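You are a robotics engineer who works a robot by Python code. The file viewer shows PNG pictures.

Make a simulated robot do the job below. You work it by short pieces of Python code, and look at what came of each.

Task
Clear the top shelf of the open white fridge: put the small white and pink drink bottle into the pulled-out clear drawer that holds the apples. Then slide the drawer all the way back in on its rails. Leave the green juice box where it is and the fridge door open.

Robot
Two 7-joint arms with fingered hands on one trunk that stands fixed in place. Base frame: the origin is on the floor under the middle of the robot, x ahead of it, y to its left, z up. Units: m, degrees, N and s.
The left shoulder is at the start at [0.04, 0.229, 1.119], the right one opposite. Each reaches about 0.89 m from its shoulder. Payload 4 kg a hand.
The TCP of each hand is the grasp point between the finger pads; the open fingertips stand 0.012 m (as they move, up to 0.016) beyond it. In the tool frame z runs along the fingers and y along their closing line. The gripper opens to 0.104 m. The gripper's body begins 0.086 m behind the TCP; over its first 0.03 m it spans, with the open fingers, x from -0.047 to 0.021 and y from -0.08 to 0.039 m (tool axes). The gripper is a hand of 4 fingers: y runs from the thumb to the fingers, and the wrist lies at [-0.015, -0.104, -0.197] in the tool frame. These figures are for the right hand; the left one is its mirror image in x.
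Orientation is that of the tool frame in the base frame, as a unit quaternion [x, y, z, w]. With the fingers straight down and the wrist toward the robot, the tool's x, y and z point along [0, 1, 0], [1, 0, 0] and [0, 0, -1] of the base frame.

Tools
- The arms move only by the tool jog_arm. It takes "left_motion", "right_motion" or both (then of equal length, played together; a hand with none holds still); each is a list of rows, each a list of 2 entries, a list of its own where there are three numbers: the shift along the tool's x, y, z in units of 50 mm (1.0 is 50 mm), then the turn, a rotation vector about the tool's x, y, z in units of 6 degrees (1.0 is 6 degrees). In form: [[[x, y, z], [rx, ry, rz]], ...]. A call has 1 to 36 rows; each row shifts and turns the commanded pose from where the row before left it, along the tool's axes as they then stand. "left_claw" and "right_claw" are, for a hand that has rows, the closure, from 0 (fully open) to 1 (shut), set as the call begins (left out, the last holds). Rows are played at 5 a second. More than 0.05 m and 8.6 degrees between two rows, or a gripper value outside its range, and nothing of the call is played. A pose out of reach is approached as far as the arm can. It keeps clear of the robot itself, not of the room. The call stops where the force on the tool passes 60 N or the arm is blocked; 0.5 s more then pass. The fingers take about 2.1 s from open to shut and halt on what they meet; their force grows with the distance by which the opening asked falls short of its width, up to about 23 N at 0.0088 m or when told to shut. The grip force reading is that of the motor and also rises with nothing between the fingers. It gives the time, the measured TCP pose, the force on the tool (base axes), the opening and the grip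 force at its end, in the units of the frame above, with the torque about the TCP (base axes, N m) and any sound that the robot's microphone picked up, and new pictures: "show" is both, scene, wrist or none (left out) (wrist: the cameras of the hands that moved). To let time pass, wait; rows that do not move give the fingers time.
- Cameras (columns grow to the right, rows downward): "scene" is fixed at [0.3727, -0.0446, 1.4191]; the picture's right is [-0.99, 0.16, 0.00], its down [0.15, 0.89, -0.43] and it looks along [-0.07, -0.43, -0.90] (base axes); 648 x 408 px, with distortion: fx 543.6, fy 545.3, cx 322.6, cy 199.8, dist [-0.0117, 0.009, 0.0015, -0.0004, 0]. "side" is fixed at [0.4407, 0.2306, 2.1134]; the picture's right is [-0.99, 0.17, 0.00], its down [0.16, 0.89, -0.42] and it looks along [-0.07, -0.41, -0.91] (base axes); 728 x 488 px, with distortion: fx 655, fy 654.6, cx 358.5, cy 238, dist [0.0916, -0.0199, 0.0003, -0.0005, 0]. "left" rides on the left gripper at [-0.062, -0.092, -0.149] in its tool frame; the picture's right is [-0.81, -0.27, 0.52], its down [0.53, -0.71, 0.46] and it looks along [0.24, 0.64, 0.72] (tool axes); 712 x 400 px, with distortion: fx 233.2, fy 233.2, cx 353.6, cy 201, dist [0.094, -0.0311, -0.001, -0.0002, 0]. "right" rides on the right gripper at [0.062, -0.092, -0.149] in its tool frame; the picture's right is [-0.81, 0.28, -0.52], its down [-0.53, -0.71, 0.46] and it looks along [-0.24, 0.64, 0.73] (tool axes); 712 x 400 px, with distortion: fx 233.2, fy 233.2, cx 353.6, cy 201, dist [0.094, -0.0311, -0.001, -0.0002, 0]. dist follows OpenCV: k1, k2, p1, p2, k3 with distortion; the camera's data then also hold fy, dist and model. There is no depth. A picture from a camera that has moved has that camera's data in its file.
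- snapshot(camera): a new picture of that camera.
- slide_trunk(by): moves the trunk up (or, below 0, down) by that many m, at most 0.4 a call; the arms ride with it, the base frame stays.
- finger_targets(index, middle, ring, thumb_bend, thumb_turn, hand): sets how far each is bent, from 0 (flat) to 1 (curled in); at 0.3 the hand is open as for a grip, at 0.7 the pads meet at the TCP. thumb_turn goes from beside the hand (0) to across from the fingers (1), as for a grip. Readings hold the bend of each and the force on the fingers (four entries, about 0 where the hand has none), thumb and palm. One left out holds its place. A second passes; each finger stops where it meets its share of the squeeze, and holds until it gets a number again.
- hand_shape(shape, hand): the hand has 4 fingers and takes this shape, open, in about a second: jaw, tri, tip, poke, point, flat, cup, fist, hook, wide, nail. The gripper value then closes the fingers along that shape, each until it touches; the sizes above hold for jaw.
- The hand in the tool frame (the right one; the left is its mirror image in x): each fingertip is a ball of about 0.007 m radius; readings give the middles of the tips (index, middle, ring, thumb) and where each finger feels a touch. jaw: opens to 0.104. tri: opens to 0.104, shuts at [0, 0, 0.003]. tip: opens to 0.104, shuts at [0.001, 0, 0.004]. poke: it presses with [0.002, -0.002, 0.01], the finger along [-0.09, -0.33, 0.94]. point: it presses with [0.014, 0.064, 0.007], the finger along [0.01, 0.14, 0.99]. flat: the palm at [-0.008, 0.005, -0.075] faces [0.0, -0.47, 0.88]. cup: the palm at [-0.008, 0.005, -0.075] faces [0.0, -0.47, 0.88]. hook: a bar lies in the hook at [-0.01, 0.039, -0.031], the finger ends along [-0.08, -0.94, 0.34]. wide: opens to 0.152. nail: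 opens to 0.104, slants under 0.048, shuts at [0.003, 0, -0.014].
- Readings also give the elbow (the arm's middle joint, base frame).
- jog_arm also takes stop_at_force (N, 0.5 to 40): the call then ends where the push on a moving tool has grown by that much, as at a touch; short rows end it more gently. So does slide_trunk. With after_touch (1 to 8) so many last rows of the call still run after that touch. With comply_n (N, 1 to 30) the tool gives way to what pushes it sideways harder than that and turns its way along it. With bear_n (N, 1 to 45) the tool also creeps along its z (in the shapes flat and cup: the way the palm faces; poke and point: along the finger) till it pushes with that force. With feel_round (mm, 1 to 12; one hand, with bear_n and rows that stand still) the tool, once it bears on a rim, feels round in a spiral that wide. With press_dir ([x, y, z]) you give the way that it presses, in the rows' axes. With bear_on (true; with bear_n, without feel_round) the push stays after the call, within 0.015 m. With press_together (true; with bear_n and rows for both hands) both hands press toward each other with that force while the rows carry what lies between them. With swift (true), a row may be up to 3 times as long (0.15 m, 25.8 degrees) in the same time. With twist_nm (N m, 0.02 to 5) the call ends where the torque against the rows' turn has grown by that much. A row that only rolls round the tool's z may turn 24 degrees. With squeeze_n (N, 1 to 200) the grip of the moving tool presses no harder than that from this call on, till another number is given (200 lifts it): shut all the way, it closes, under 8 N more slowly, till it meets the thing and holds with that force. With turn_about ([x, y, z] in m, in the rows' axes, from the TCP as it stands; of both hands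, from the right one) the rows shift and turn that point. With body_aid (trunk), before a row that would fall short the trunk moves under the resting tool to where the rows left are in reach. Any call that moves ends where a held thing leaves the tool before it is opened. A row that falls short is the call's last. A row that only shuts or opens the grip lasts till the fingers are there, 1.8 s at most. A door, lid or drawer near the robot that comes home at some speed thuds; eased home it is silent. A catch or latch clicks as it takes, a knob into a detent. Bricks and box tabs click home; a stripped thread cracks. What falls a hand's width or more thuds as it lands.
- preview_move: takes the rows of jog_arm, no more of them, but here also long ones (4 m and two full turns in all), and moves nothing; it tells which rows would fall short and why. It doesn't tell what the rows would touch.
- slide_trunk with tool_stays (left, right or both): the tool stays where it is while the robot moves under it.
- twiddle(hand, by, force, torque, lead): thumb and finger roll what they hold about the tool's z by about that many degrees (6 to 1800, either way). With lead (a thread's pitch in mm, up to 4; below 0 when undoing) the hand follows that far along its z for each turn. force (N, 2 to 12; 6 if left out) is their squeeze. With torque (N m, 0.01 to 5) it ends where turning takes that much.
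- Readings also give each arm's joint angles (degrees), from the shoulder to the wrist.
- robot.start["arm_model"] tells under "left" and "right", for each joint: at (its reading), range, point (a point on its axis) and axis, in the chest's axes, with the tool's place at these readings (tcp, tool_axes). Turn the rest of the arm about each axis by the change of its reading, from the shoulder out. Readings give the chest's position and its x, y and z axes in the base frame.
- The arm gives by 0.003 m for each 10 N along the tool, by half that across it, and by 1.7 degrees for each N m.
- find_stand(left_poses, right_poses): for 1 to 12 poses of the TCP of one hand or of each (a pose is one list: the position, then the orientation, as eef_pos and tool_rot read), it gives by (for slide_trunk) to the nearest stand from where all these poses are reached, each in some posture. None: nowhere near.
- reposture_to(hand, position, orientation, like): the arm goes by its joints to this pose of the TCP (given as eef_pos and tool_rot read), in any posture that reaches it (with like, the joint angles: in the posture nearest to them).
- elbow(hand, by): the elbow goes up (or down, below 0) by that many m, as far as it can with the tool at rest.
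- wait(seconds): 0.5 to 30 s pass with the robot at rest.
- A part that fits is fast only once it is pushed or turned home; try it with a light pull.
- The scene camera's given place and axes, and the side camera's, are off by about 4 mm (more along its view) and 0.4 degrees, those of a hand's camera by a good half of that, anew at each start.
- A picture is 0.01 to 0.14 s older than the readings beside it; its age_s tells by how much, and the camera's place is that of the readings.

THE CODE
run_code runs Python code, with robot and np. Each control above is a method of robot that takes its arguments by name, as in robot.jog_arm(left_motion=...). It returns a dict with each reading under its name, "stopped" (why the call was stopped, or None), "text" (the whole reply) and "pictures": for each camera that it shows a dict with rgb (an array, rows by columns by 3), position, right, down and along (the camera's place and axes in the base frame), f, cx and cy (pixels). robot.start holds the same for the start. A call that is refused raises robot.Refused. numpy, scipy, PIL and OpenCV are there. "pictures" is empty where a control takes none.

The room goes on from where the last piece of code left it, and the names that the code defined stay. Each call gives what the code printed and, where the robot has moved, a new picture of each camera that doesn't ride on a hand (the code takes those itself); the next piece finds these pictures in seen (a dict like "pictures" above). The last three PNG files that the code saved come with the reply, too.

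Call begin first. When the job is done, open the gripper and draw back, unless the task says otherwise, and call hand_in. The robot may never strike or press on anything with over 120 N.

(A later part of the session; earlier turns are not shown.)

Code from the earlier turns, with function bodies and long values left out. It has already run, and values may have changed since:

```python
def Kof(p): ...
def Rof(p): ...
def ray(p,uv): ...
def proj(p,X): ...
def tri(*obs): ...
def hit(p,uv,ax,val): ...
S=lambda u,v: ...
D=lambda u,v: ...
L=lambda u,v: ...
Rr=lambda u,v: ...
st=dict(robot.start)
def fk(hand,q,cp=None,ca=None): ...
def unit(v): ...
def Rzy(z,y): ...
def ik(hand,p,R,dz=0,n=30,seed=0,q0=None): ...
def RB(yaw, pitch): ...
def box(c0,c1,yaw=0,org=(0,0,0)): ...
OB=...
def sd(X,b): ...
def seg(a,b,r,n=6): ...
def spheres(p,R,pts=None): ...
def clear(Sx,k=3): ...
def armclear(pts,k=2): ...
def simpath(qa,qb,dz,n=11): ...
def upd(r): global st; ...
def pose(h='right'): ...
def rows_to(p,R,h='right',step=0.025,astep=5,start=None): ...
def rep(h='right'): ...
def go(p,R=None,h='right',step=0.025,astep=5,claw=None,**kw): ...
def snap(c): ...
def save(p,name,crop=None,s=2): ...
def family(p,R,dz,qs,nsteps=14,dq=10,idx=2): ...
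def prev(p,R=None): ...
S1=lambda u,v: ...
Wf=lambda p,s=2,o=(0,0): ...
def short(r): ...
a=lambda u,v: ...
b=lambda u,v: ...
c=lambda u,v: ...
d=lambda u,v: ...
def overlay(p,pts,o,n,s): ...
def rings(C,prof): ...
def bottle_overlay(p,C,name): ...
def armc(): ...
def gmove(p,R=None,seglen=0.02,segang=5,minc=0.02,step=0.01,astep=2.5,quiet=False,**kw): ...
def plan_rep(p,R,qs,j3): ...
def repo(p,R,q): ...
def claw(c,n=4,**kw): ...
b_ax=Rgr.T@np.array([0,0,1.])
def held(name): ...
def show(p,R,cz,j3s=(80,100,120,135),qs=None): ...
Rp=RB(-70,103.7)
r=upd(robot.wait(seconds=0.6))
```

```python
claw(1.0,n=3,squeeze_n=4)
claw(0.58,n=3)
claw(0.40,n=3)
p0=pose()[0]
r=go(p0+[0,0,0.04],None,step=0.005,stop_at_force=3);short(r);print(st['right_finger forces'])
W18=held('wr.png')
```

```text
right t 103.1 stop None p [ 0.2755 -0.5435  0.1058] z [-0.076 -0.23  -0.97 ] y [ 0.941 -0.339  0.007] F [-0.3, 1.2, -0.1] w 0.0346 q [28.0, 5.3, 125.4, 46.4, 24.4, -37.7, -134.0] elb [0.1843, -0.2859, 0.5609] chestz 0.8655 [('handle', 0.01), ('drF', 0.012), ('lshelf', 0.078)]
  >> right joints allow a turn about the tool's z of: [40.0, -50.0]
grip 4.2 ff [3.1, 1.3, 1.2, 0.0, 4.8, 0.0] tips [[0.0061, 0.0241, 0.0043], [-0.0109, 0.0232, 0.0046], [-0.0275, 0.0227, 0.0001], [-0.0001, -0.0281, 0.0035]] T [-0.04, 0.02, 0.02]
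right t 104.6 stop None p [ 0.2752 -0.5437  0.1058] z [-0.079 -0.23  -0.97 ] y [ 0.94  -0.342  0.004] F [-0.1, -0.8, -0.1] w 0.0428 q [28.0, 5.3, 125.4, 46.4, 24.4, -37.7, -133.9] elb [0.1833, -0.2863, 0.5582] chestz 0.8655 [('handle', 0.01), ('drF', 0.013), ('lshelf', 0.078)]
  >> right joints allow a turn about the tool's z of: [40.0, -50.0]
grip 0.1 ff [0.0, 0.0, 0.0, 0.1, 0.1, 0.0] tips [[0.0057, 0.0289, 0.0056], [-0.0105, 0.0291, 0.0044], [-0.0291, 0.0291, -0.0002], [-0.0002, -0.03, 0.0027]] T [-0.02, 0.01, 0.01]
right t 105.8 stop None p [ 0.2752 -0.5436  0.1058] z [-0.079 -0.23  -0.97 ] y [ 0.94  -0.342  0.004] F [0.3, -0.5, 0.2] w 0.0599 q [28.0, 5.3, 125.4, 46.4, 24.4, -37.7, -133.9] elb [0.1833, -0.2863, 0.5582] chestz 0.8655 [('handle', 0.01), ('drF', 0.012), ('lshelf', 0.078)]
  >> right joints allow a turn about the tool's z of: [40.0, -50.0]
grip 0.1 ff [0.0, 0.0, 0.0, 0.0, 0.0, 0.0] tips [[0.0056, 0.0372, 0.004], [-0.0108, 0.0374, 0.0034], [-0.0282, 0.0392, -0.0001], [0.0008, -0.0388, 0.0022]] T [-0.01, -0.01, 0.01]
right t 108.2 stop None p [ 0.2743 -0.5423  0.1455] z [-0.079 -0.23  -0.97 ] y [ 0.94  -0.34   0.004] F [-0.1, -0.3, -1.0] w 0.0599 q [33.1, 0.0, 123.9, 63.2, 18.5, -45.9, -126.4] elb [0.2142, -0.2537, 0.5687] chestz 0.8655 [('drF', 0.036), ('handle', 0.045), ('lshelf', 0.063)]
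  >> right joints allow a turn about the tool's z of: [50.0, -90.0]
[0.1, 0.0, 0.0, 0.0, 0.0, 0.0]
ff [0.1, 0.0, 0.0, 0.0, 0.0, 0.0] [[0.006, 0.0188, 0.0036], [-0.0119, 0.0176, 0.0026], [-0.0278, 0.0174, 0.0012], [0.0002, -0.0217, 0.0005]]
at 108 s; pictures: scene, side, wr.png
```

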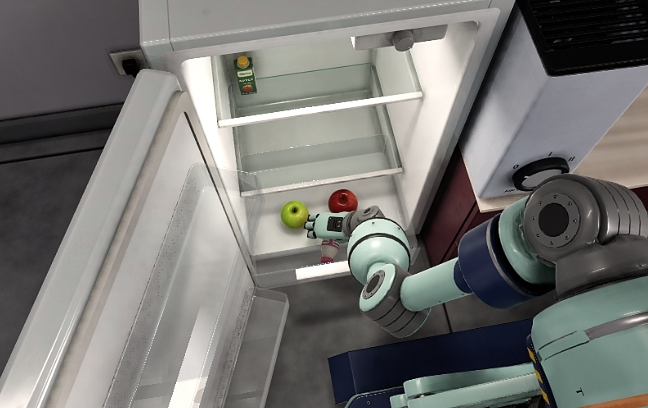

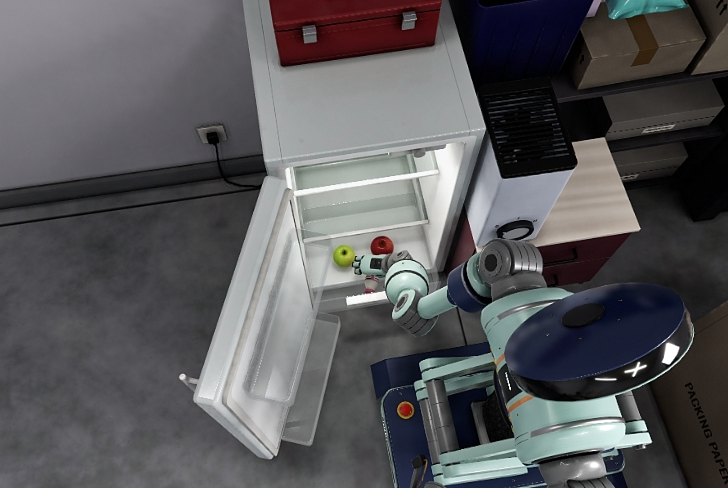

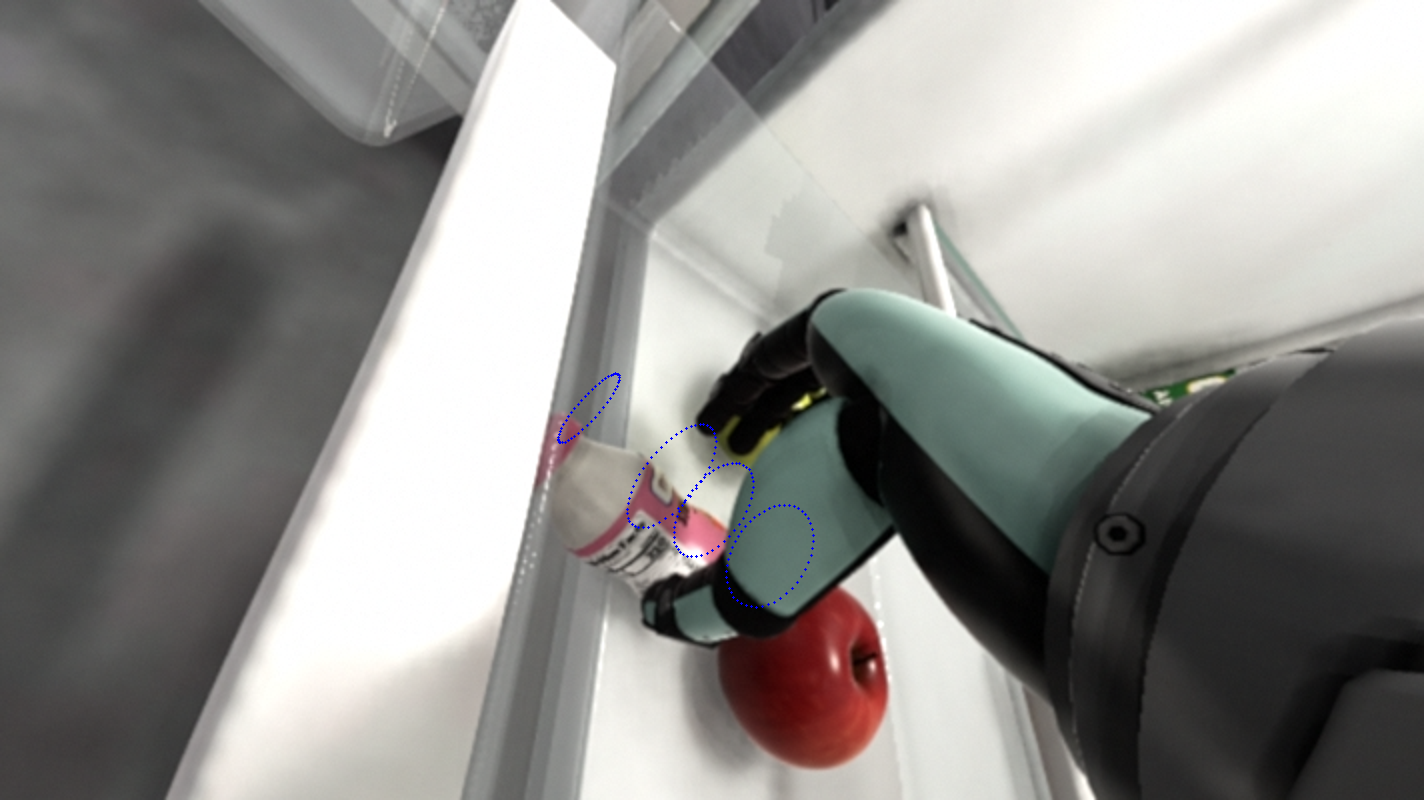

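```python
r=upd(robot.slide_trunk(by=0.08,stop_at_force=4));rep();short(r)
gmove((0.275,-0.53,0.27),None,seglen=0.05)
W19=snap('right');save(W19,'wr.png')
for R in (RB(0,90),RB(-20,90)):
    show((0.27,-0.365,0.26),R,0.95,j3s=(100,120,135,145));show((0.27,-0.365,0.155),R,0.90,j3s=(100,120,135,145));show((0.27,-0.59,0.155),R,0.90,j3s=(100,120,135))
```

```text
right t 113.8 stop None p [ 0.2744 -0.5426  0.2275] z [-0.079 -0.23  -0.97 ] y [ 0.94  -0.342  0.004] F [0.0, 0.3, -0.3] w 0.0599 q [33.6, 0.4, 125.3, 63.1, 18.1, -46.2, -127.5] elb [0.2169, -0.2591, 0.6483] chestz 0.947 [('drF', 0.051), ('lshelf', 0.059), ('handle', 0.061)]
   1 1 [ 0.2747 -0.5301  0.2703] [  42.   -2.  130.   78.   13.  -54. -129.] [0.256, -0.2377, 0.6789] ('wallM', 0.103) [0.5, -0.3, -0.1] 0.0599
right t 115.4 stop None p [ 0.2747 -0.5301  0.2703] z [-0.076 -0.228 -0.971] y [ 0.94  -0.34   0.006] F [0.5, -0.3, -0.1] w 0.0599 q [41.7, -2.4, 130.4, 77.7, 12.9, -54.1, -128.9] elb [0.256, -0.2377, 0.6789] chestz 0.9485 [('drF', 0.069), ('handle', 0.077), ('lshelf', 0.087)]
(0.27, -0.365, 0.26) 0.95 hand [('handle', 0.049), ('drF', 0.053), ('base2', 0.094)]
    [ 30. -35. 100.  82. -70. -15.  48.] False 0.0 [ 0.18 -0.06  0.69] [ 0.25 -0.26  0.46] [('base2', 0.157), ('heater', 0.19)]
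    [ 42. -31. 120.  82. -43.  -4.   8.] False 0.0 [ 0.23 -0.07  0.71] [ 0.25 -0.26  0.46] [('base2', 0.157), ('ubin', 0.166)]
    [  50.  -26.  135.   82. -118.    7.   73.] False 0.0 [ 0.27 -0.1   0.73] [ 0.25 -0.26  0.46] [('ubin', 0.136), ('base2', 0.157)]
    [  55.  -21.  145.   82. -110.   14.   56.] True 0.0 [ 0.29 -0.12  0.74] [ 0.25 -0.26  0.46] [('ubin', 0.114), ('base2', 0.157)]
(0.27, -0.365, 0.155) 0.9 hand [('handle', -0.002), ('drF', 0.011), ('base', 0.037)]
    [  27.  -28.  100.   65. -107.  -12.   87.] False 0.0 [ 0.18 -0.1   0.61] [ 0.25 -0.26  0.35] [('base2', 0.062), ('heater', 0.171)]
    [  36.  -24.  120.   65. -178.   -5.  143.] False 0.0 [ 0.22 -0.11  0.63] [ 0.26 -0.26  0.35] [('base2', 0.062), ('heater', 0.171)]
    [  43.  -20.  135.   65. -245.  -10.  198.] False 0.0 [ 0.25 -0.13  0.64] [ 0.25 -0.26  0.35] [('base2', 0.062), ('ubin', 0.156)]
    [  46.  -16.  145.   65. -261.  -16.  206.] False 0.0 [ 0.27 -0.15  0.65] [ 0.25 -0.26  0.35] [('base2', 0.062), ('ubin', 0.133)]
(0.27, -0.59, 0.155) 0.9 hand [('lshelf', 0.009), ('drF', 0.054), ('handle', 0.071)]
    [ 25.   5. 100.  39. -81. -14.  57.] True 0.0 [ 0.18 -0.29  0.59] [ 0.25 -0.49  0.35] [('drF', 0.112), ('handle', 0.115)]
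    [  31.    8.  120.   39. -103.   -6.   59.] True 0.0 [ 0.2 -0.3  0.6] [ 0.25 -0.49  0.35] [('drF', 0.112), ('handle', 0.115)]
    [  36.   11.  135.   39. -184.   -2.  124.] False 0.0 [ 0.22 -0.31  0.62] [ 0.26 -0.49  0.35] [('drF', 0.112), ('handle', 0.115)]
(0.27, -0.365, 0.26) 0.95 hand [('handle', 0.049), ('drF', 0.053), ('base2', 0.098)]
    [ 27. -35. 100.  85.  -2. -15. -33.] False 0.0 [ 0.17 -0.05  0.68] [ 0.22 -0.27  0.46] [('base2', 0.161), ('heater', 0.19)]
    [ 39. -32. 120.  85.  28. -18. -76.] False 0.0 [ 0.22 -0.07  0.7 ] [ 0.22 -0.27  0.46] [('base2', 0.161), ('ubin', 0.185)]
    [  48.  -26.  135.   85.   40.  -23. -100.] False 0.0 [ 0.26 -0.1   0.72] [ 0.22 -0.27  0.46] [('ubin', 0.15), ('base2', 0.161)]
    [  52.  -21.  145.   85.   44.  -28. -113.] True 0.0 [ 0.29 -0.12  0.73] [ 0.22 -0.27  0.46] [('ubin', 0.121), ('base2', 0.161)]
(0.27, -0.365, 0.155) 0.9 hand [('handle', -0.006), ('drF', 0.004), ('base', 0.04)]
    [ 24. -28. 100.  69.  14.  -6. -48.] False 0.0 [ 0.16 -0.09  0.61] [ 0.22 -0.27  0.35] [('base2', 0.069), ('heater', 0.171)]
    [  34.  -25.  120.   69.   55.  -13. -104.] False 0.0 [ 0.21 -0.11  0.62] [ 0.22 -0.27  0.35] [('base2', 0.069), ('heater', 0.171)]
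    [  41.  -20.  135.   69.   59.  -20. -121.] True 0.0 [ 0.24 -0.13  0.64] [ 0.22 -0.27  0.35] [('base2', 0.069), ('ubin', 0.166)]
    [  45.  -16.  145.   69.   58.  -25. -129.] True 0.0 [ 0.26 -0.15  0.64] [ 0.22 -0.27  0.35] [('base2', 0.069), ('ubin', 0.141)]
(0.27, -0.59, 0.155) 0.9 hand [('lshelf', 0.002), ('drF', 0.058), ('handle', 0.074)]
    [ 22.   5. 100.  43.  -5. -13. -32.] True 0.0 [ 0.16 -0.29  0.58] [ 0.22 -0.5   0.35] [('drF', 0.114), ('handle', 0.118)]
    [ 29.   7. 120.  43.  12. -13. -71.] True 0.0 [ 0.19 -0.3   0.6 ] [ 0.22 -0.5   0.35] [('drF', 0.114), ('handle', 0.118)]
    [ 34.  11. 135.  43.  21. -15. -96.] True 0.0 [ 0.21 -0.32  0.61] [ 0.22 -0.5   0.35] [('drF', 0.114), ('handle', 0.118)]
at 115 s; pictures: scene, side, wr.png
```

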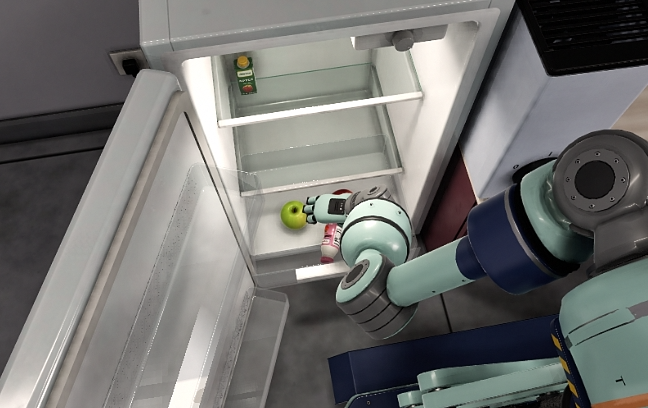

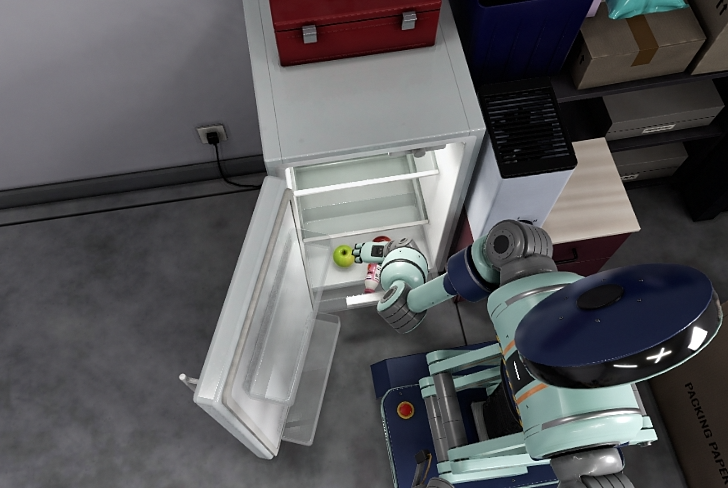

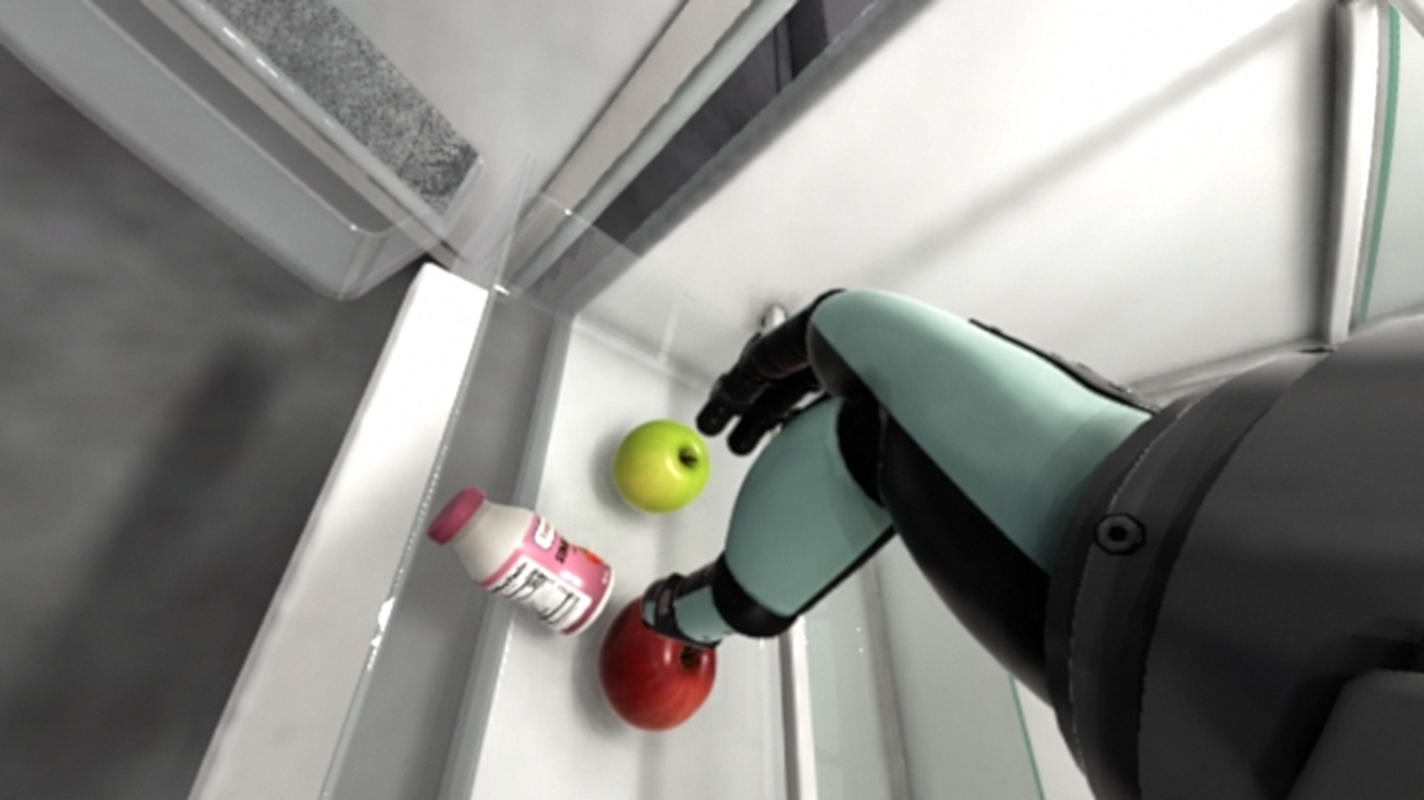

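```python
Rq=RB(-82,100)
show((0.285,-0.365,0.27),Rq,0.98,j3s=(120,135,145));show((0.285,-0.365,0.16),Rq,0.90,j3s=(120,135,145));show((0.285,-0.60,0.16),Rq,0.87,j3s=(100,120,135))
r=upd(robot.hand_shape(shape='fist',hand='right'));print(r['text'][r['text'].find('right_eef_pos'):])
prev((0.285,-0.365,0.26),Rq)
```

```text
(0.285, -0.365, 0.27) 0.98 hand [('handle', 0.071), ('drF', 0.08), ('lbin', 0.114)]
    [  34.  -23.  120.   81.   24.  -52. -130.] True 0.0 [ 0.21 -0.12  0.7 ] [ 0.18 -0.33  0.47] [('cab', 0.172), ('heater', 0.185)]
    [  42.  -17.  135.   81.   20.  -56. -142.] True 0.0 [ 0.25 -0.15  0.72] [ 0.18 -0.33  0.47] [('ubin', 0.149), ('cab', 0.172)]
    [  47.  -12.  145.   81.   16.  -58. -150.] True 0.0 [ 0.27 -0.18  0.73] [ 0.18 -0.33  0.47] [('ubin', 0.121), ('cab', 0.172)]
(0.285, -0.365, 0.16) 0.9 hand [('handle', 0.014), ('drF', 0.039), ('base2', 0.046)]
    [  31.  -20.  120.   71.   27.  -48. -134.] True 0.0 [ 0.2  -0.14  0.61] [ 0.18 -0.33  0.36] [('base2', 0.117), ('handle', 0.143)]
    [  39.  -14.  135.   71.   22.  -52. -145.] True 0.0 [ 0.23 -0.16  0.62] [ 0.18 -0.33  0.36] [('base2', 0.117), ('handle', 0.143)]
    [  43.  -10.  145.   71.   18.  -54. -153.] True 0.0 [ 0.25 -0.19  0.63] [ 0.18 -0.33  0.36] [('base2', 0.117), ('ubin', 0.14)]
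(0.285, -0.6, 0.16) 0.87 hand [('lshelf', 0.013), ('drF', 0.076), ('wallM', 0.077)]
    [  20.   11.  100.   46.   22.  -48. -111.] True 0.0 [ 0.15 -0.32  0.56] [ 0.18 -0.57  0.36] [('wallM', 0.062), ('cab', 0.114)]
    [  29.   14.  120.   46.    8.  -51. -123.] True 0.0 [ 0.18 -0.34  0.57] [ 0.18 -0.57  0.36] [('wallM', 0.069), ('lshelf', 0.119)]
    [  34.   18.  135.   46.   -2.  -51. -132.] True 0.0 [ 0.2  -0.35  0.59] [ 0.18 -0.57  0.36] [('wallM', 0.072), ('tshelf', 0.116)]
right_eef_pos: [0.2744, -0.5301, 0.2704]
right_tool_rot: [0.813, 0.569, -0.098, 0.072]
right_force: [0.8, -0.7, -0.2]
right_torque: [-0.01, -0.02, 0.02]
right_gripper_width: 0.0
right_grip_force: 0.0
right_shape: fist
right_bend: [0.99, 0.97, 0.96, 0.89, 0.65]
right_finger forces: [0.1, 0.0, 0.1, 0.0, 0.0, 0.0]
right_fingertips: [[0.0058, -0.0051, -0.0558], [-0.0105, -0.0083, -0.0531], [-0.0253, -0.0108, -0.056], [0.0212, 0.0198, -0.0196]]
right_joint angles: [41.7, -2.5, 130.3, 77.7, 12.9, -54.1, -128.9]
right_elbow: [0.256, -0.2377, 0.6789]
trunk travel left (down, up): [-0.152, 0.355]
chest position: [0.0131, 0.0015, 0.9484]
chest axes: [[0.9999, 0.0, -0.0133], [0.0, 1.0, 0.0], [0.0133, 0.0, 0.9999]]
every row is in reach
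right fingertips at the last pose, as now bent (base frame): [[0.282, -0.349, 0.314], [0.277, -0.365, 0.314], [0.272, -0.378, 0.32], [0.308, -0.344, 0.276]]
at 117 s; pictures: scene, side
```

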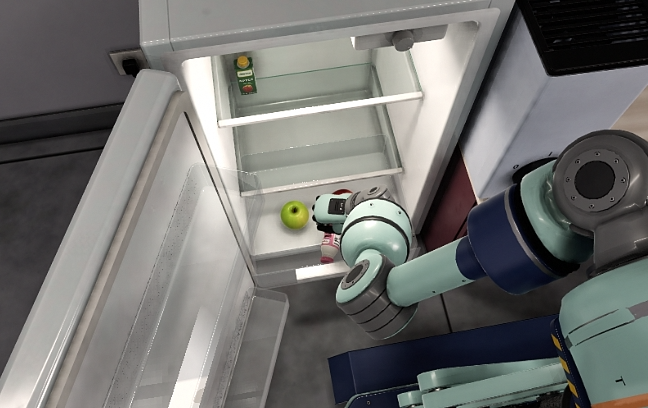

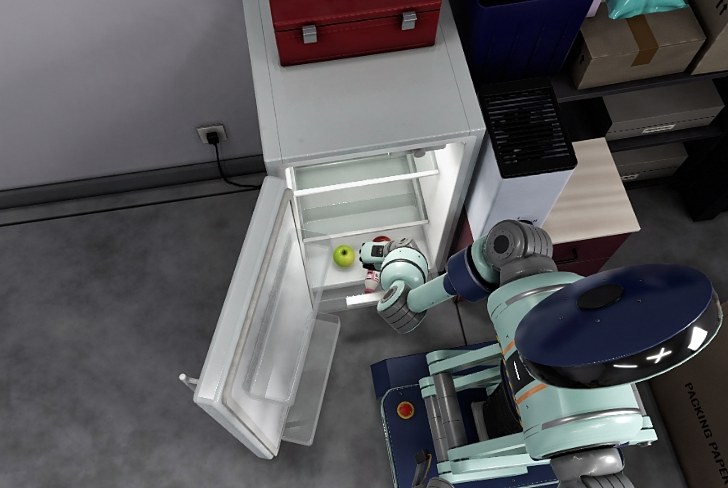

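```python
if gmove((0.285,-0.372,0.245),Rq,seglen=0.045,step=0.015):
    r=upd(robot.slide_trunk(by=-0.07,stop_at_force=3));rep();short(r)
    gmove((0.285,-0.372,0.146),Rq,seglen=0.05,step=0.005,stop_at_force=3)
W20=snap('right');save(W20,'wr.png');print(st['right_finger forces'])
```

```text
1 4 [ 0.2776 -0.4894  0.2639] [  48.   -1.  141.   81.   10.  -58. -141.] [0.2757, -0.2421, 0.6944] ('ubin', 0.098) [-0.4, 0.6, 0.3] 0.096
   2 4 [ 0.281  -0.4522  0.2573] [  50.   -2.  147.   82.   11.  -59. -148.] [0.2877, -0.234, 0.7047] ('ubin', 0.095) [-0.2, 0.6, 0.3] 0.096
   3 4 [ 0.2823 -0.4116  0.2519] [  49.   -7.  146.   83.   12.  -61. -149.] [0.2835, -0.205, 0.702] ('ubin', 0.105) [0.9, 0.4, -0.1] 0.096
   4 4 [ 0.2839 -0.3724  0.2442] [  48.  -10.  147.   84.   15.  -62. -151.] [0.2793, -0.1813, 0.7017] ('ubin', 0.115) [-0.8, -0.4, -0.6] 0.096
right t 122.1 stop None p [ 0.2839 -0.3724  0.2442] z [-0.019 -0.172 -0.985] y [ 0.99  -0.143  0.005] F [-0.8, -0.4, -0.6] w 0.096 q [48.3, -10.5, 146.8, 83.6, 14.9, -62.0, -151.0] elb [0.2793, -0.1813, 0.7017] chestz 0.9467 [('handle', 0.044), ('drF', 0.055), ('lbin', 0.093)]
right t 127.1 stop None p [ 0.2843 -0.3713  0.1724] z [-0.018 -0.171 -0.985] y [ 0.99  -0.142  0.007] F [-0.8, 0.5, -0.1] w 0.096 q [48.1, -10.5, 146.6, 83.2, 14.9, -61.8, -150.8] elb [0.278, -0.1806, 0.6321] chestz 0.8758 [('handle', 0.007), ('drF', 0.032), ('lbin', 0.05)]
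   1 1 [ 0.2837 -0.372   0.1469] [  44.   -9.  146.   76.   16.  -58. -152.] [0.2612, -0.1917, 0.6166] ('base2', 0.119) [0.4, 0.4, -0.9] 0.096
right t 128.7 stop None p [ 0.2837 -0.372   0.1469] z [-0.026 -0.17  -0.985] y [ 0.991 -0.136 -0.002] F [0.4, 0.4, -0.9] w 0.096 q [44.3, -9.3, 145.6, 75.6, 16.1, -57.7, -152.0] elb [0.2612, -0.1917, 0.6166] chestz 0.8758 [('handle', 0.011), ('drF', 0.032), ('lbin', 0.043)]
[0.0, 0.0, 0.0, 0.0, 0.1, 0.1]
at 129 s; pictures: scene, side, wr.png
```

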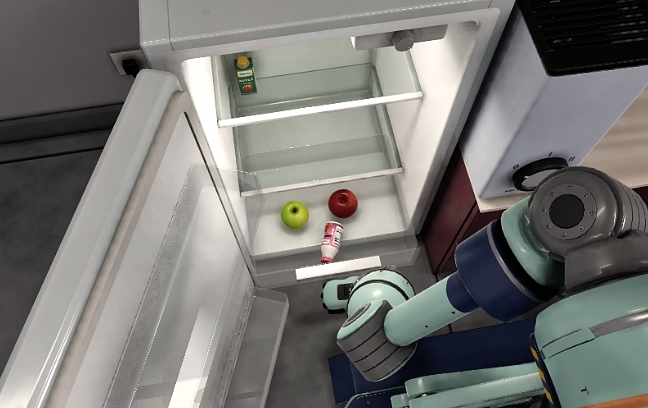

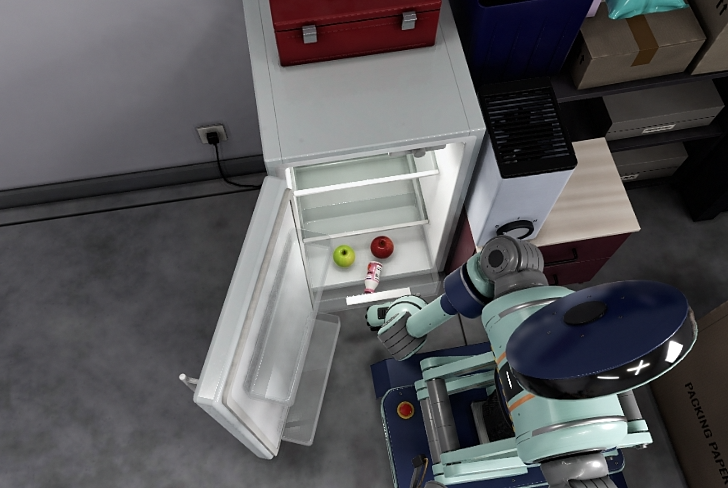

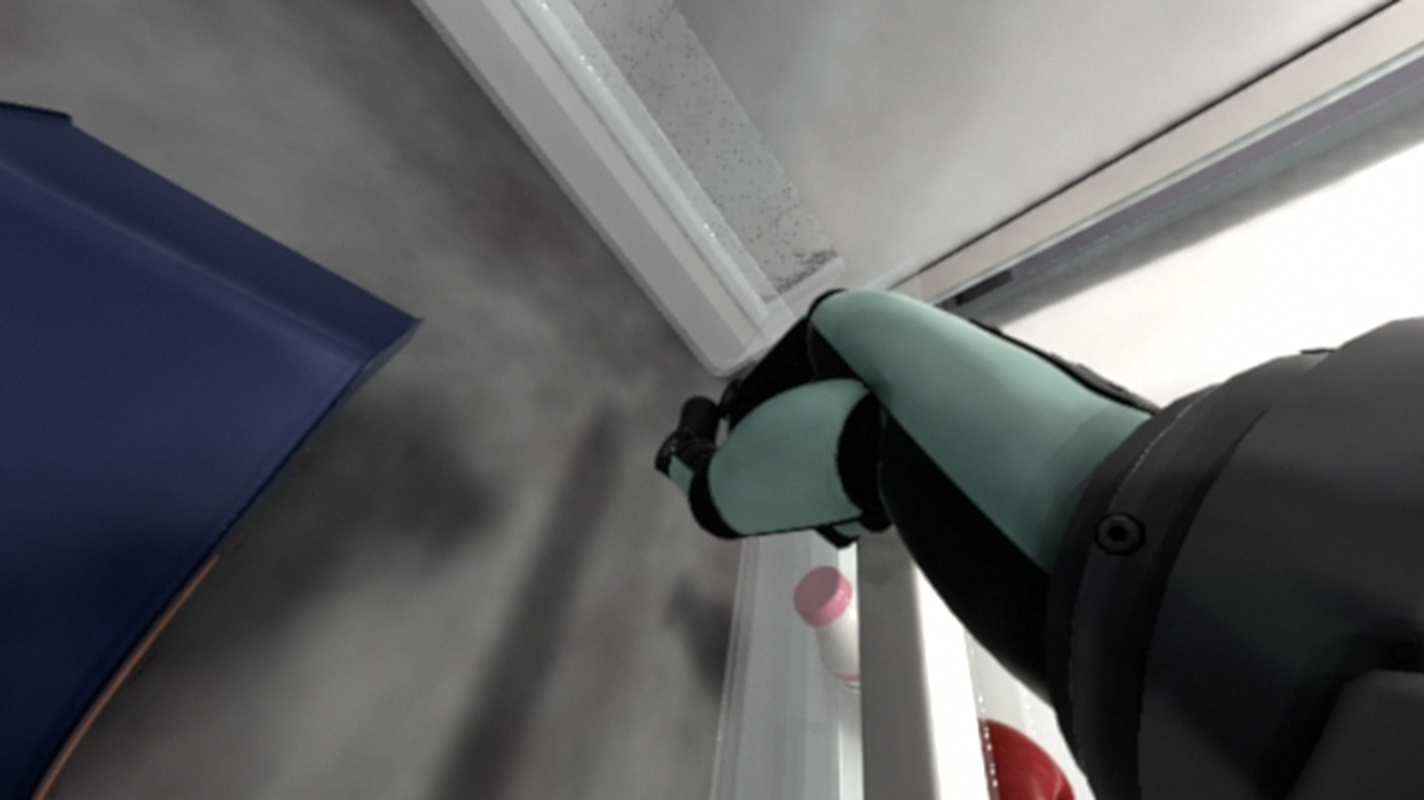

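```python
P4=dict(seen)
r=go((0.284,-0.445,0.147),Rq,step=0.003,stop_at_force=12);short(r);print(st['right_finger forces'],st.get('right_touch') if 'right_touch' in r else None,st['right_torque'])
W21=snap('right');save(W21,'wr.png')
```

```text
right t 134.2 stop None p [ 0.2846 -0.4421  0.1459] z [-0.024 -0.172 -0.985] y [ 0.991 -0.136 -0.001] F [-0.5, 4.6, -1.8] w 0.096 q [41.8, -1.7, 142.1, 69.8, 9.9, -57.5, -146.8] elb [0.2527, -0.2372, 0.6017] chestz 0.875 [('drF', -0.02), ('handle', -0.019), ('lbin', 0.034)]
  >> right joints allow a turn about the tool's z of: [80.0, -120.0]
[0.0, 0.0, 5.0, 0.0, 0.1, 0.0] [None, None, [-0.0354, 0.0177, -0.0351], None] [-0.17, 0.03, 0.08]
at 134 s; pictures: scene, side, wr.png
```

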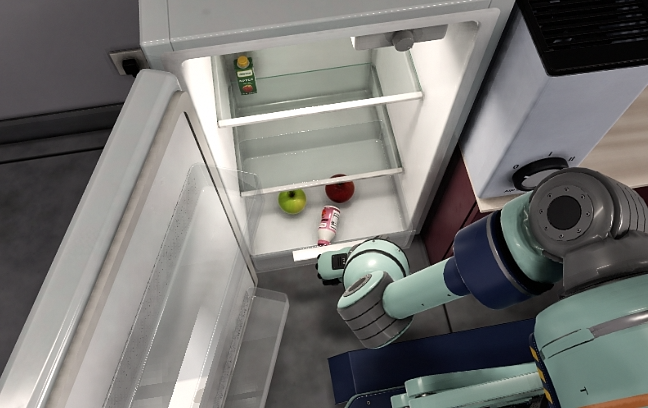

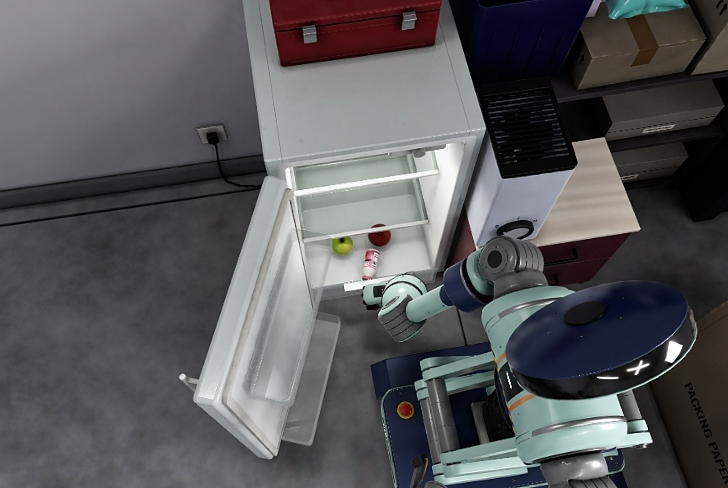

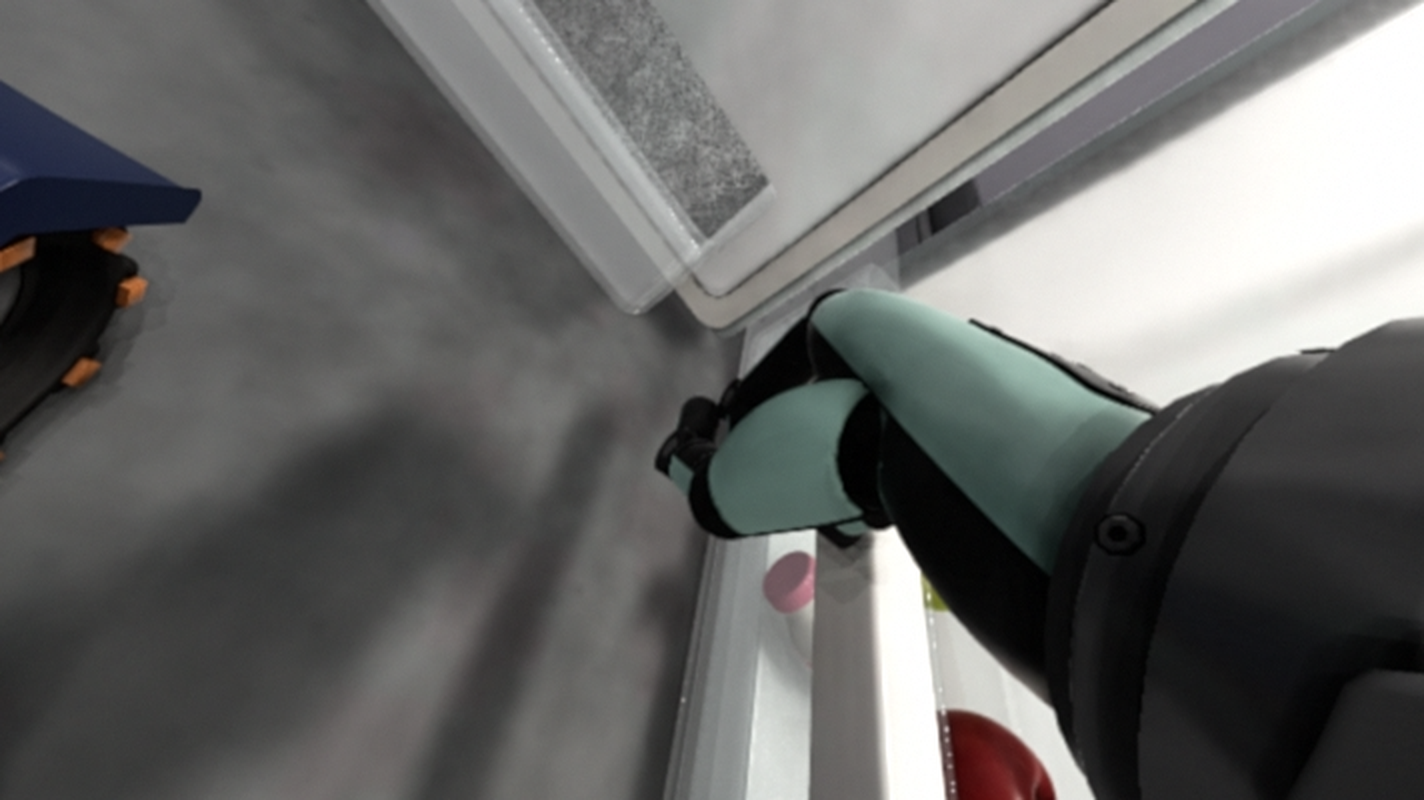

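```python
del OB['drF'],OB['handle']
def fr(): print('ff',st['right_finger forces'],st.get('right_touch'),'T',st['right_torque'])
gmove((0.284,-0.565,0.147),Rq,seglen=0.065,step=0.004,stop_at_force=8);fr()
W22=snap('right');save(W22,'wr.png')
```

```text
1 2 [ 0.2847 -0.5049  0.1467] [  34.    1.  128.   61.   12.  -54. -134.] [0.2192, -0.2605, 0.5805] ('wallM', 0.098) [0.2, 4.8, 1.2] 0.096
   2 2 [ 0.2839 -0.5643  0.1462] [  31.   11.  127.   50.    8.  -51. -130.] [0.195, -0.3161, 0.5774] ('wallM', 0.072) [0.4, 5.3, -1.3] 0.096
right t 141.6 stop None p [ 0.2839 -0.5643  0.1462] z [-0.027 -0.175 -0.984] y [ 0.991 -0.136 -0.003] F [0.4, 5.3, -1.3] w 0.096 q [30.7, 10.6, 126.9, 49.5, 7.9, -51.4, -130.4] elb [0.195, -0.3161, 0.5774] chestz 0.8758 [('lshelf', 0.05), ('wallM', 0.072), ('door', 0.114)]
ff [0.0, 0.0, 5.0, 0.0, 0.1, 0.0] [None, None, [-0.0363, 0.0167, -0.0347], None] T [-0.18, 0.02, 0.13]
at 142 s; pictures: scene, side, wr.png
```

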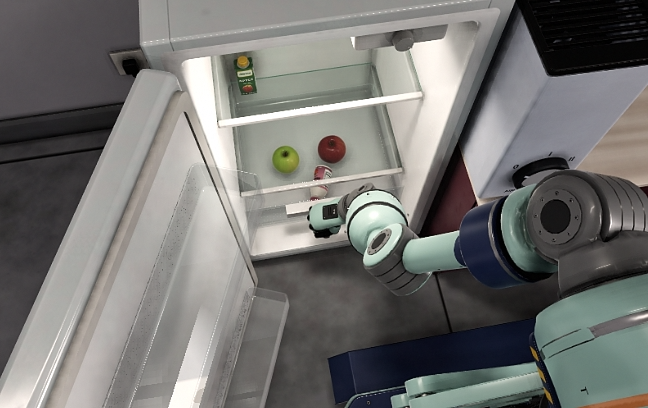

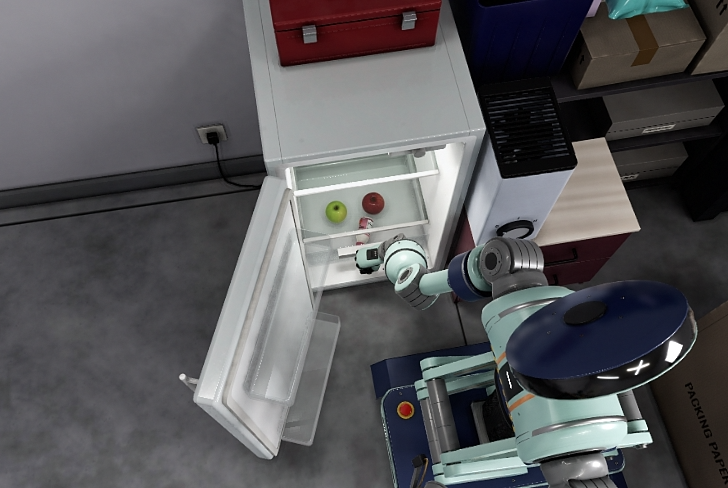

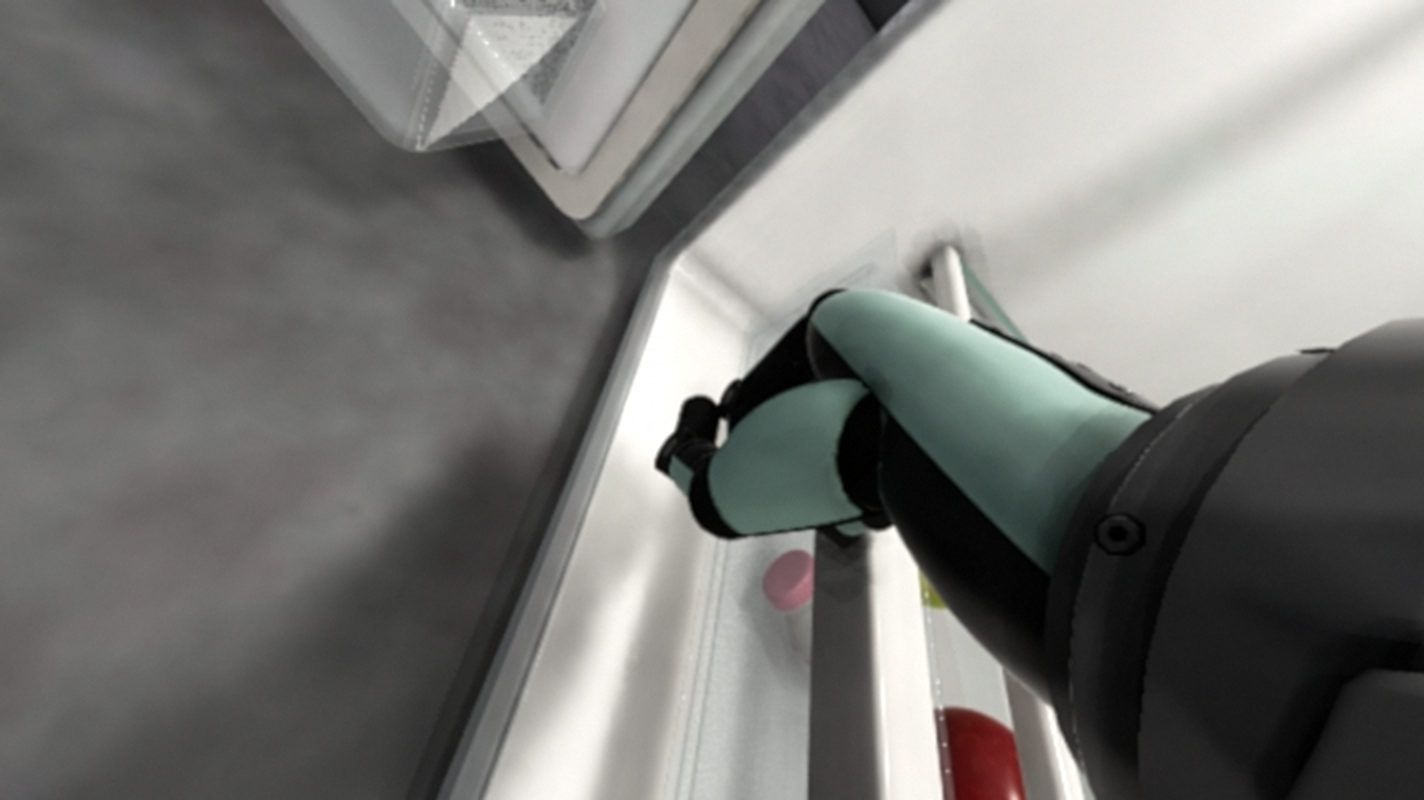

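```python
r=go((0.284,-0.614,0.146),Rq,step=0.0015,stop_at_force=6);short(r);fr()
r=upd(robot.wait(seconds=0.6));print(st.get('right_mean force'));short(r);fr()
W23=snap('right');save(W23,'wr.png')
```

```text
right t 147.2 stop stopped in row 25 (right hand): the force on the tool changed by as much as was asked; the commanded pose now lies on the row's line, as far along as the tool got p [ 0.2835 -0.5975  0.1455] z [-0.028 -0.175 -0.984] y [ 0.99  -0.141 -0.003] F [0.1, 3.4, 0.8] w 0.096 q [26.8, 15.8, 123.1, 39.7, 9.1, -47.7, -126.8] elb [0.1718, -0.3477, 0.5786] chestz 0.8759 [('lshelf', 0.018), ('wallM', 0.061), ('cab', 0.119)]
  >> right joints allow a turn about the tool's z of: [60.0, -20.0]
  >> stopped in row 25 (right hand): the force on the tool changed by as much as was asked; the commanded pose now lies on the row's line, as far along as the tool got
ff [0.1, 0.0, 3.1, 0.0, 0.0, 0.0] [None, None, [-0.0361, 0.0179, -0.0348], None] T [-0.12, 0.05, 0.03]
[0.57, 3.32, 0.12]
ff [0.0, 0.0, 2.7, 0.0, 0.0, 0.1] [None, None, [-0.0356, 0.0181, -0.0347], None] T [-0.08, 0.06, 0.06]
at 148 s; pictures: scene, side, wr.png
```

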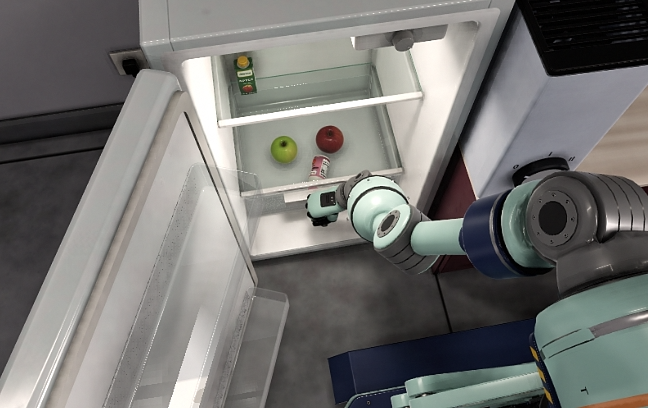

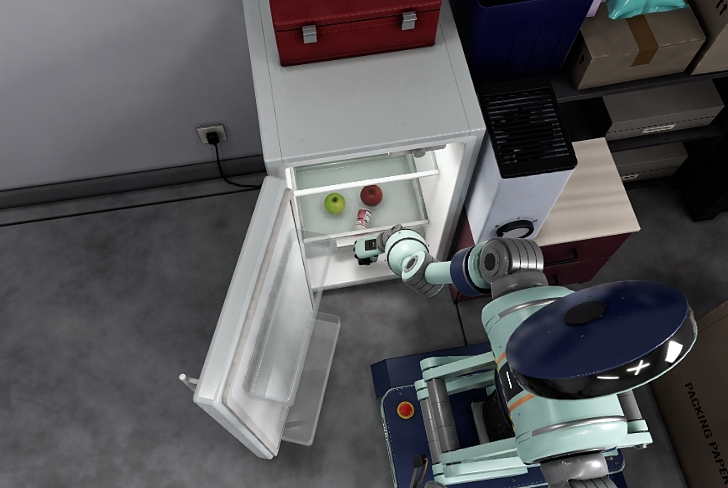

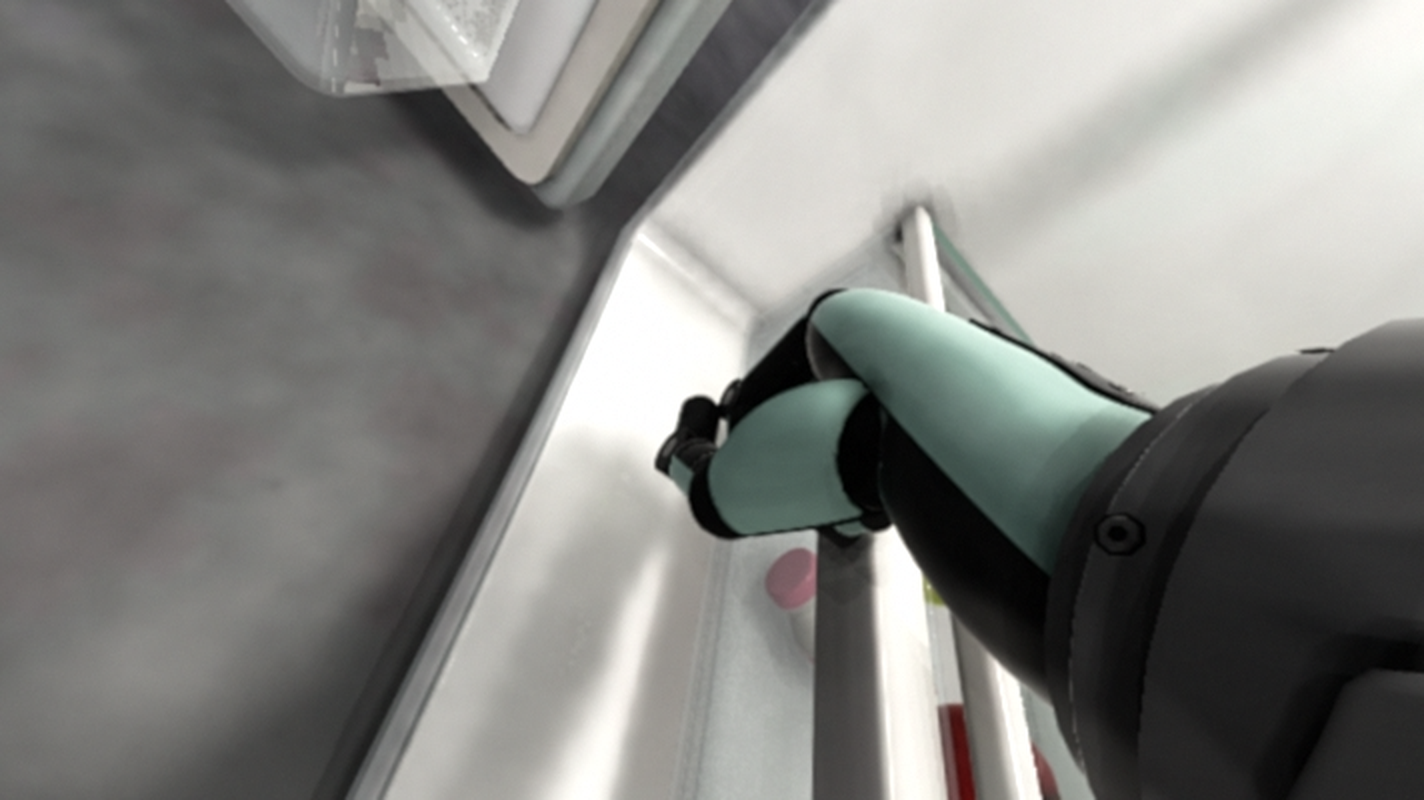

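```python
r=go((0.2835,-0.607,0.1455),None,step=0.0007,stop_at_force=14);short(r);fr()
r=upd(robot.wait(seconds=0.6));print(st.get('right_mean force'),pose()[0]);short(r);fr()
```

```text
right t 151.0 stop stopped in row 13 (right hand): the force on the tool changed by as much as was asked; the commanded pose now lies on the row's line, as far along as the tool got p [ 0.2851 -0.5961  0.1454] z [-0.021 -0.174 -0.985] y [ 0.99  -0.141  0.004] F [-1.2, 4.7, -0.2] w 0.096 q [26.4, 15.9, 122.9, 39.3, 9.9, -47.7, -126.8] elb [0.1674, -0.3483, 0.5783] chestz 0.8759 [('lshelf', 0.019), ('wallM', 0.059), ('cab', 0.117)]
  >> right joints allow a turn about the tool's z of: [60.0, -20.0]
  >> stopped in row 13 (right hand): the force on the tool changed by as much as was asked; the commanded pose now lies on the row's line, as far along as the tool got
ff [0.1, 0.0, 5.4, 0.0, 0.0, 0.1] [None, None, [-0.0365, 0.0187, -0.0347], None] T [-0.21, -0.02, 0.06]
[-0.04, 5.15, 0.06] [ 0.2846 -0.5959  0.1456]
ff [0.0, 0.0, 5.7, 0.0, 0.1, 0.0] [None, None, [-0.0355, 0.0189, -0.0353], None] T [-0.19, -0.02, 0.11]
at 152 s; pictures: scene, side
```

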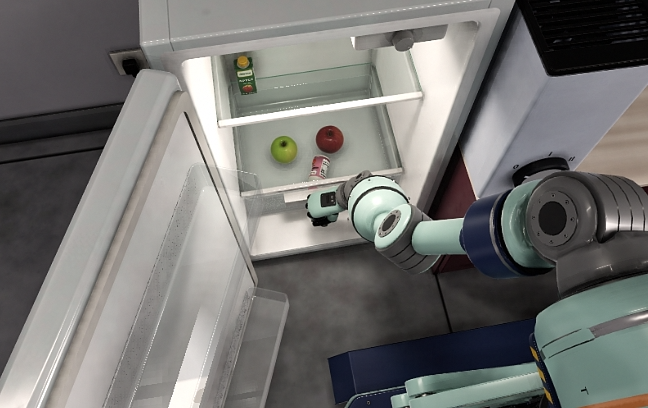

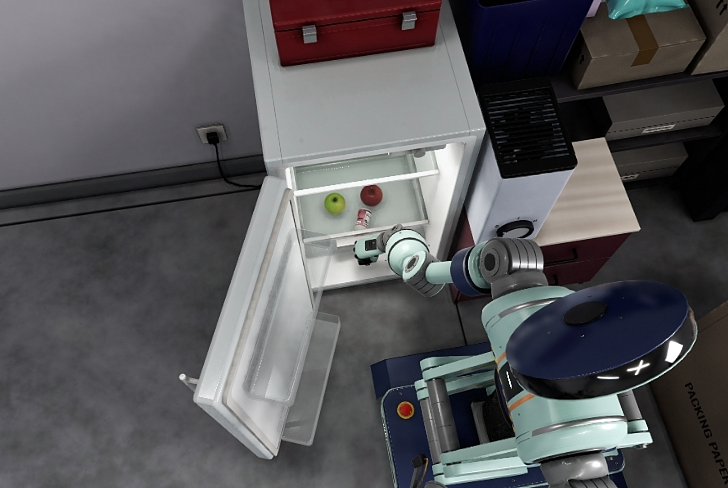

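```python
P5=dict(seen)
if gmove((0.284,-0.56,0.147),Rq,seglen=0.05,step=0.005) and gmove((0.275,-0.45,0.19),Rq,seglen=0.04,step=0.012):
    W24=snap('right');save(W24,'wr.png')
    r=upd(robot.slide_trunk(by=0.15,stop_at_force=5));rep();short(r)
    r=upd(robot.hand_shape(shape='jaw',hand='right'));rep();short(r)
```

```text
1 1 [ 0.2823 -0.562   0.1489] [  29.    9.  122.   51.   12.  -52. -127.] [0.1905, -0.3041, 0.5764] ('wallM', 0.07) [-0.3, 0.3, 0.1] 0.096
right t 153.6 stop None p [ 0.2823 -0.562   0.1489] z [-0.022 -0.167 -0.986] y [ 0.989 -0.146  0.002] F [-0.3, 0.3, 0.1] w 0.096 q [28.9, 8.6, 122.0, 50.8, 11.5, -52.0, -126.7] elb [0.1905, -0.3041, 0.5764] chestz 0.8759 [('lshelf', 0.051), ('wallM', 0.07), ('door', 0.115)]
   1 3 [ 0.2801 -0.5261  0.1632] [  33.    1.  123.   64.   11.  -57. -127.] [0.2131, -0.2616, 0.5799] ('wallM', 0.081) [-0.1, 0.6, -0.3] 0.096
   2 3 [ 0.277  -0.4861  0.1766] [  38.   -4.  129.   74.   11.  -61. -133.] [0.2382, -0.2302, 0.5922] ('wallM', 0.1) [0.3, 0.3, -1.0] 0.096
   3 3 [ 0.2752 -0.4518  0.1904] [  45.   -5.  138.   82.    9.  -64. -141.] [0.2697, -0.216, 0.6169] ('ubin', 0.127) [0.0, 0.0, -0.4] 0.096
right t 157.3 stop None p [ 0.2752 -0.4518  0.1904] z [-0.021 -0.176 -0.984] y [ 0.989 -0.145  0.005] F [0.0, 0.0, -0.4] w 0.096 q [45.1, -5.2, 138.3, 82.3, 9.3, -64.3, -141.0] elb [0.2697, -0.216, 0.6169] chestz 0.875 [('lbin', 0.061), ('door', 0.125), ('ubin', 0.127)]
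right t 167.1 stop None p [ 0.2748 -0.4506  0.34  ] z [-0.022 -0.175 -0.984] y [ 0.99  -0.143  0.003] F [1.6, -0.8, -0.3] w 0.096 q [44.9, -5.2, 138.4, 82.4, 9.3, -64.6, -141.0] elb [0.2662, -0.2161, 0.7677] chestz 1.0264 [('ubin', 0.116), ('door', 0.125), ('wallM', 0.127)]
right t 168.0 stop None p [ 0.2751 -0.4506  0.3401] z [-0.022 -0.175 -0.984] y [ 0.99  -0.143  0.003] F [-0.1, -0.3, -0.5] w 0.092 q [44.9, -5.2, 138.4, 82.4, 9.2, -64.6, -141.0] elb [0.2662, -0.2161, 0.7677] chestz 1.0264 [('ubin', 0.116), ('door', 0.125), ('wallM', 0.128)]
at 168 s; pictures: scene, side, wr.png
```

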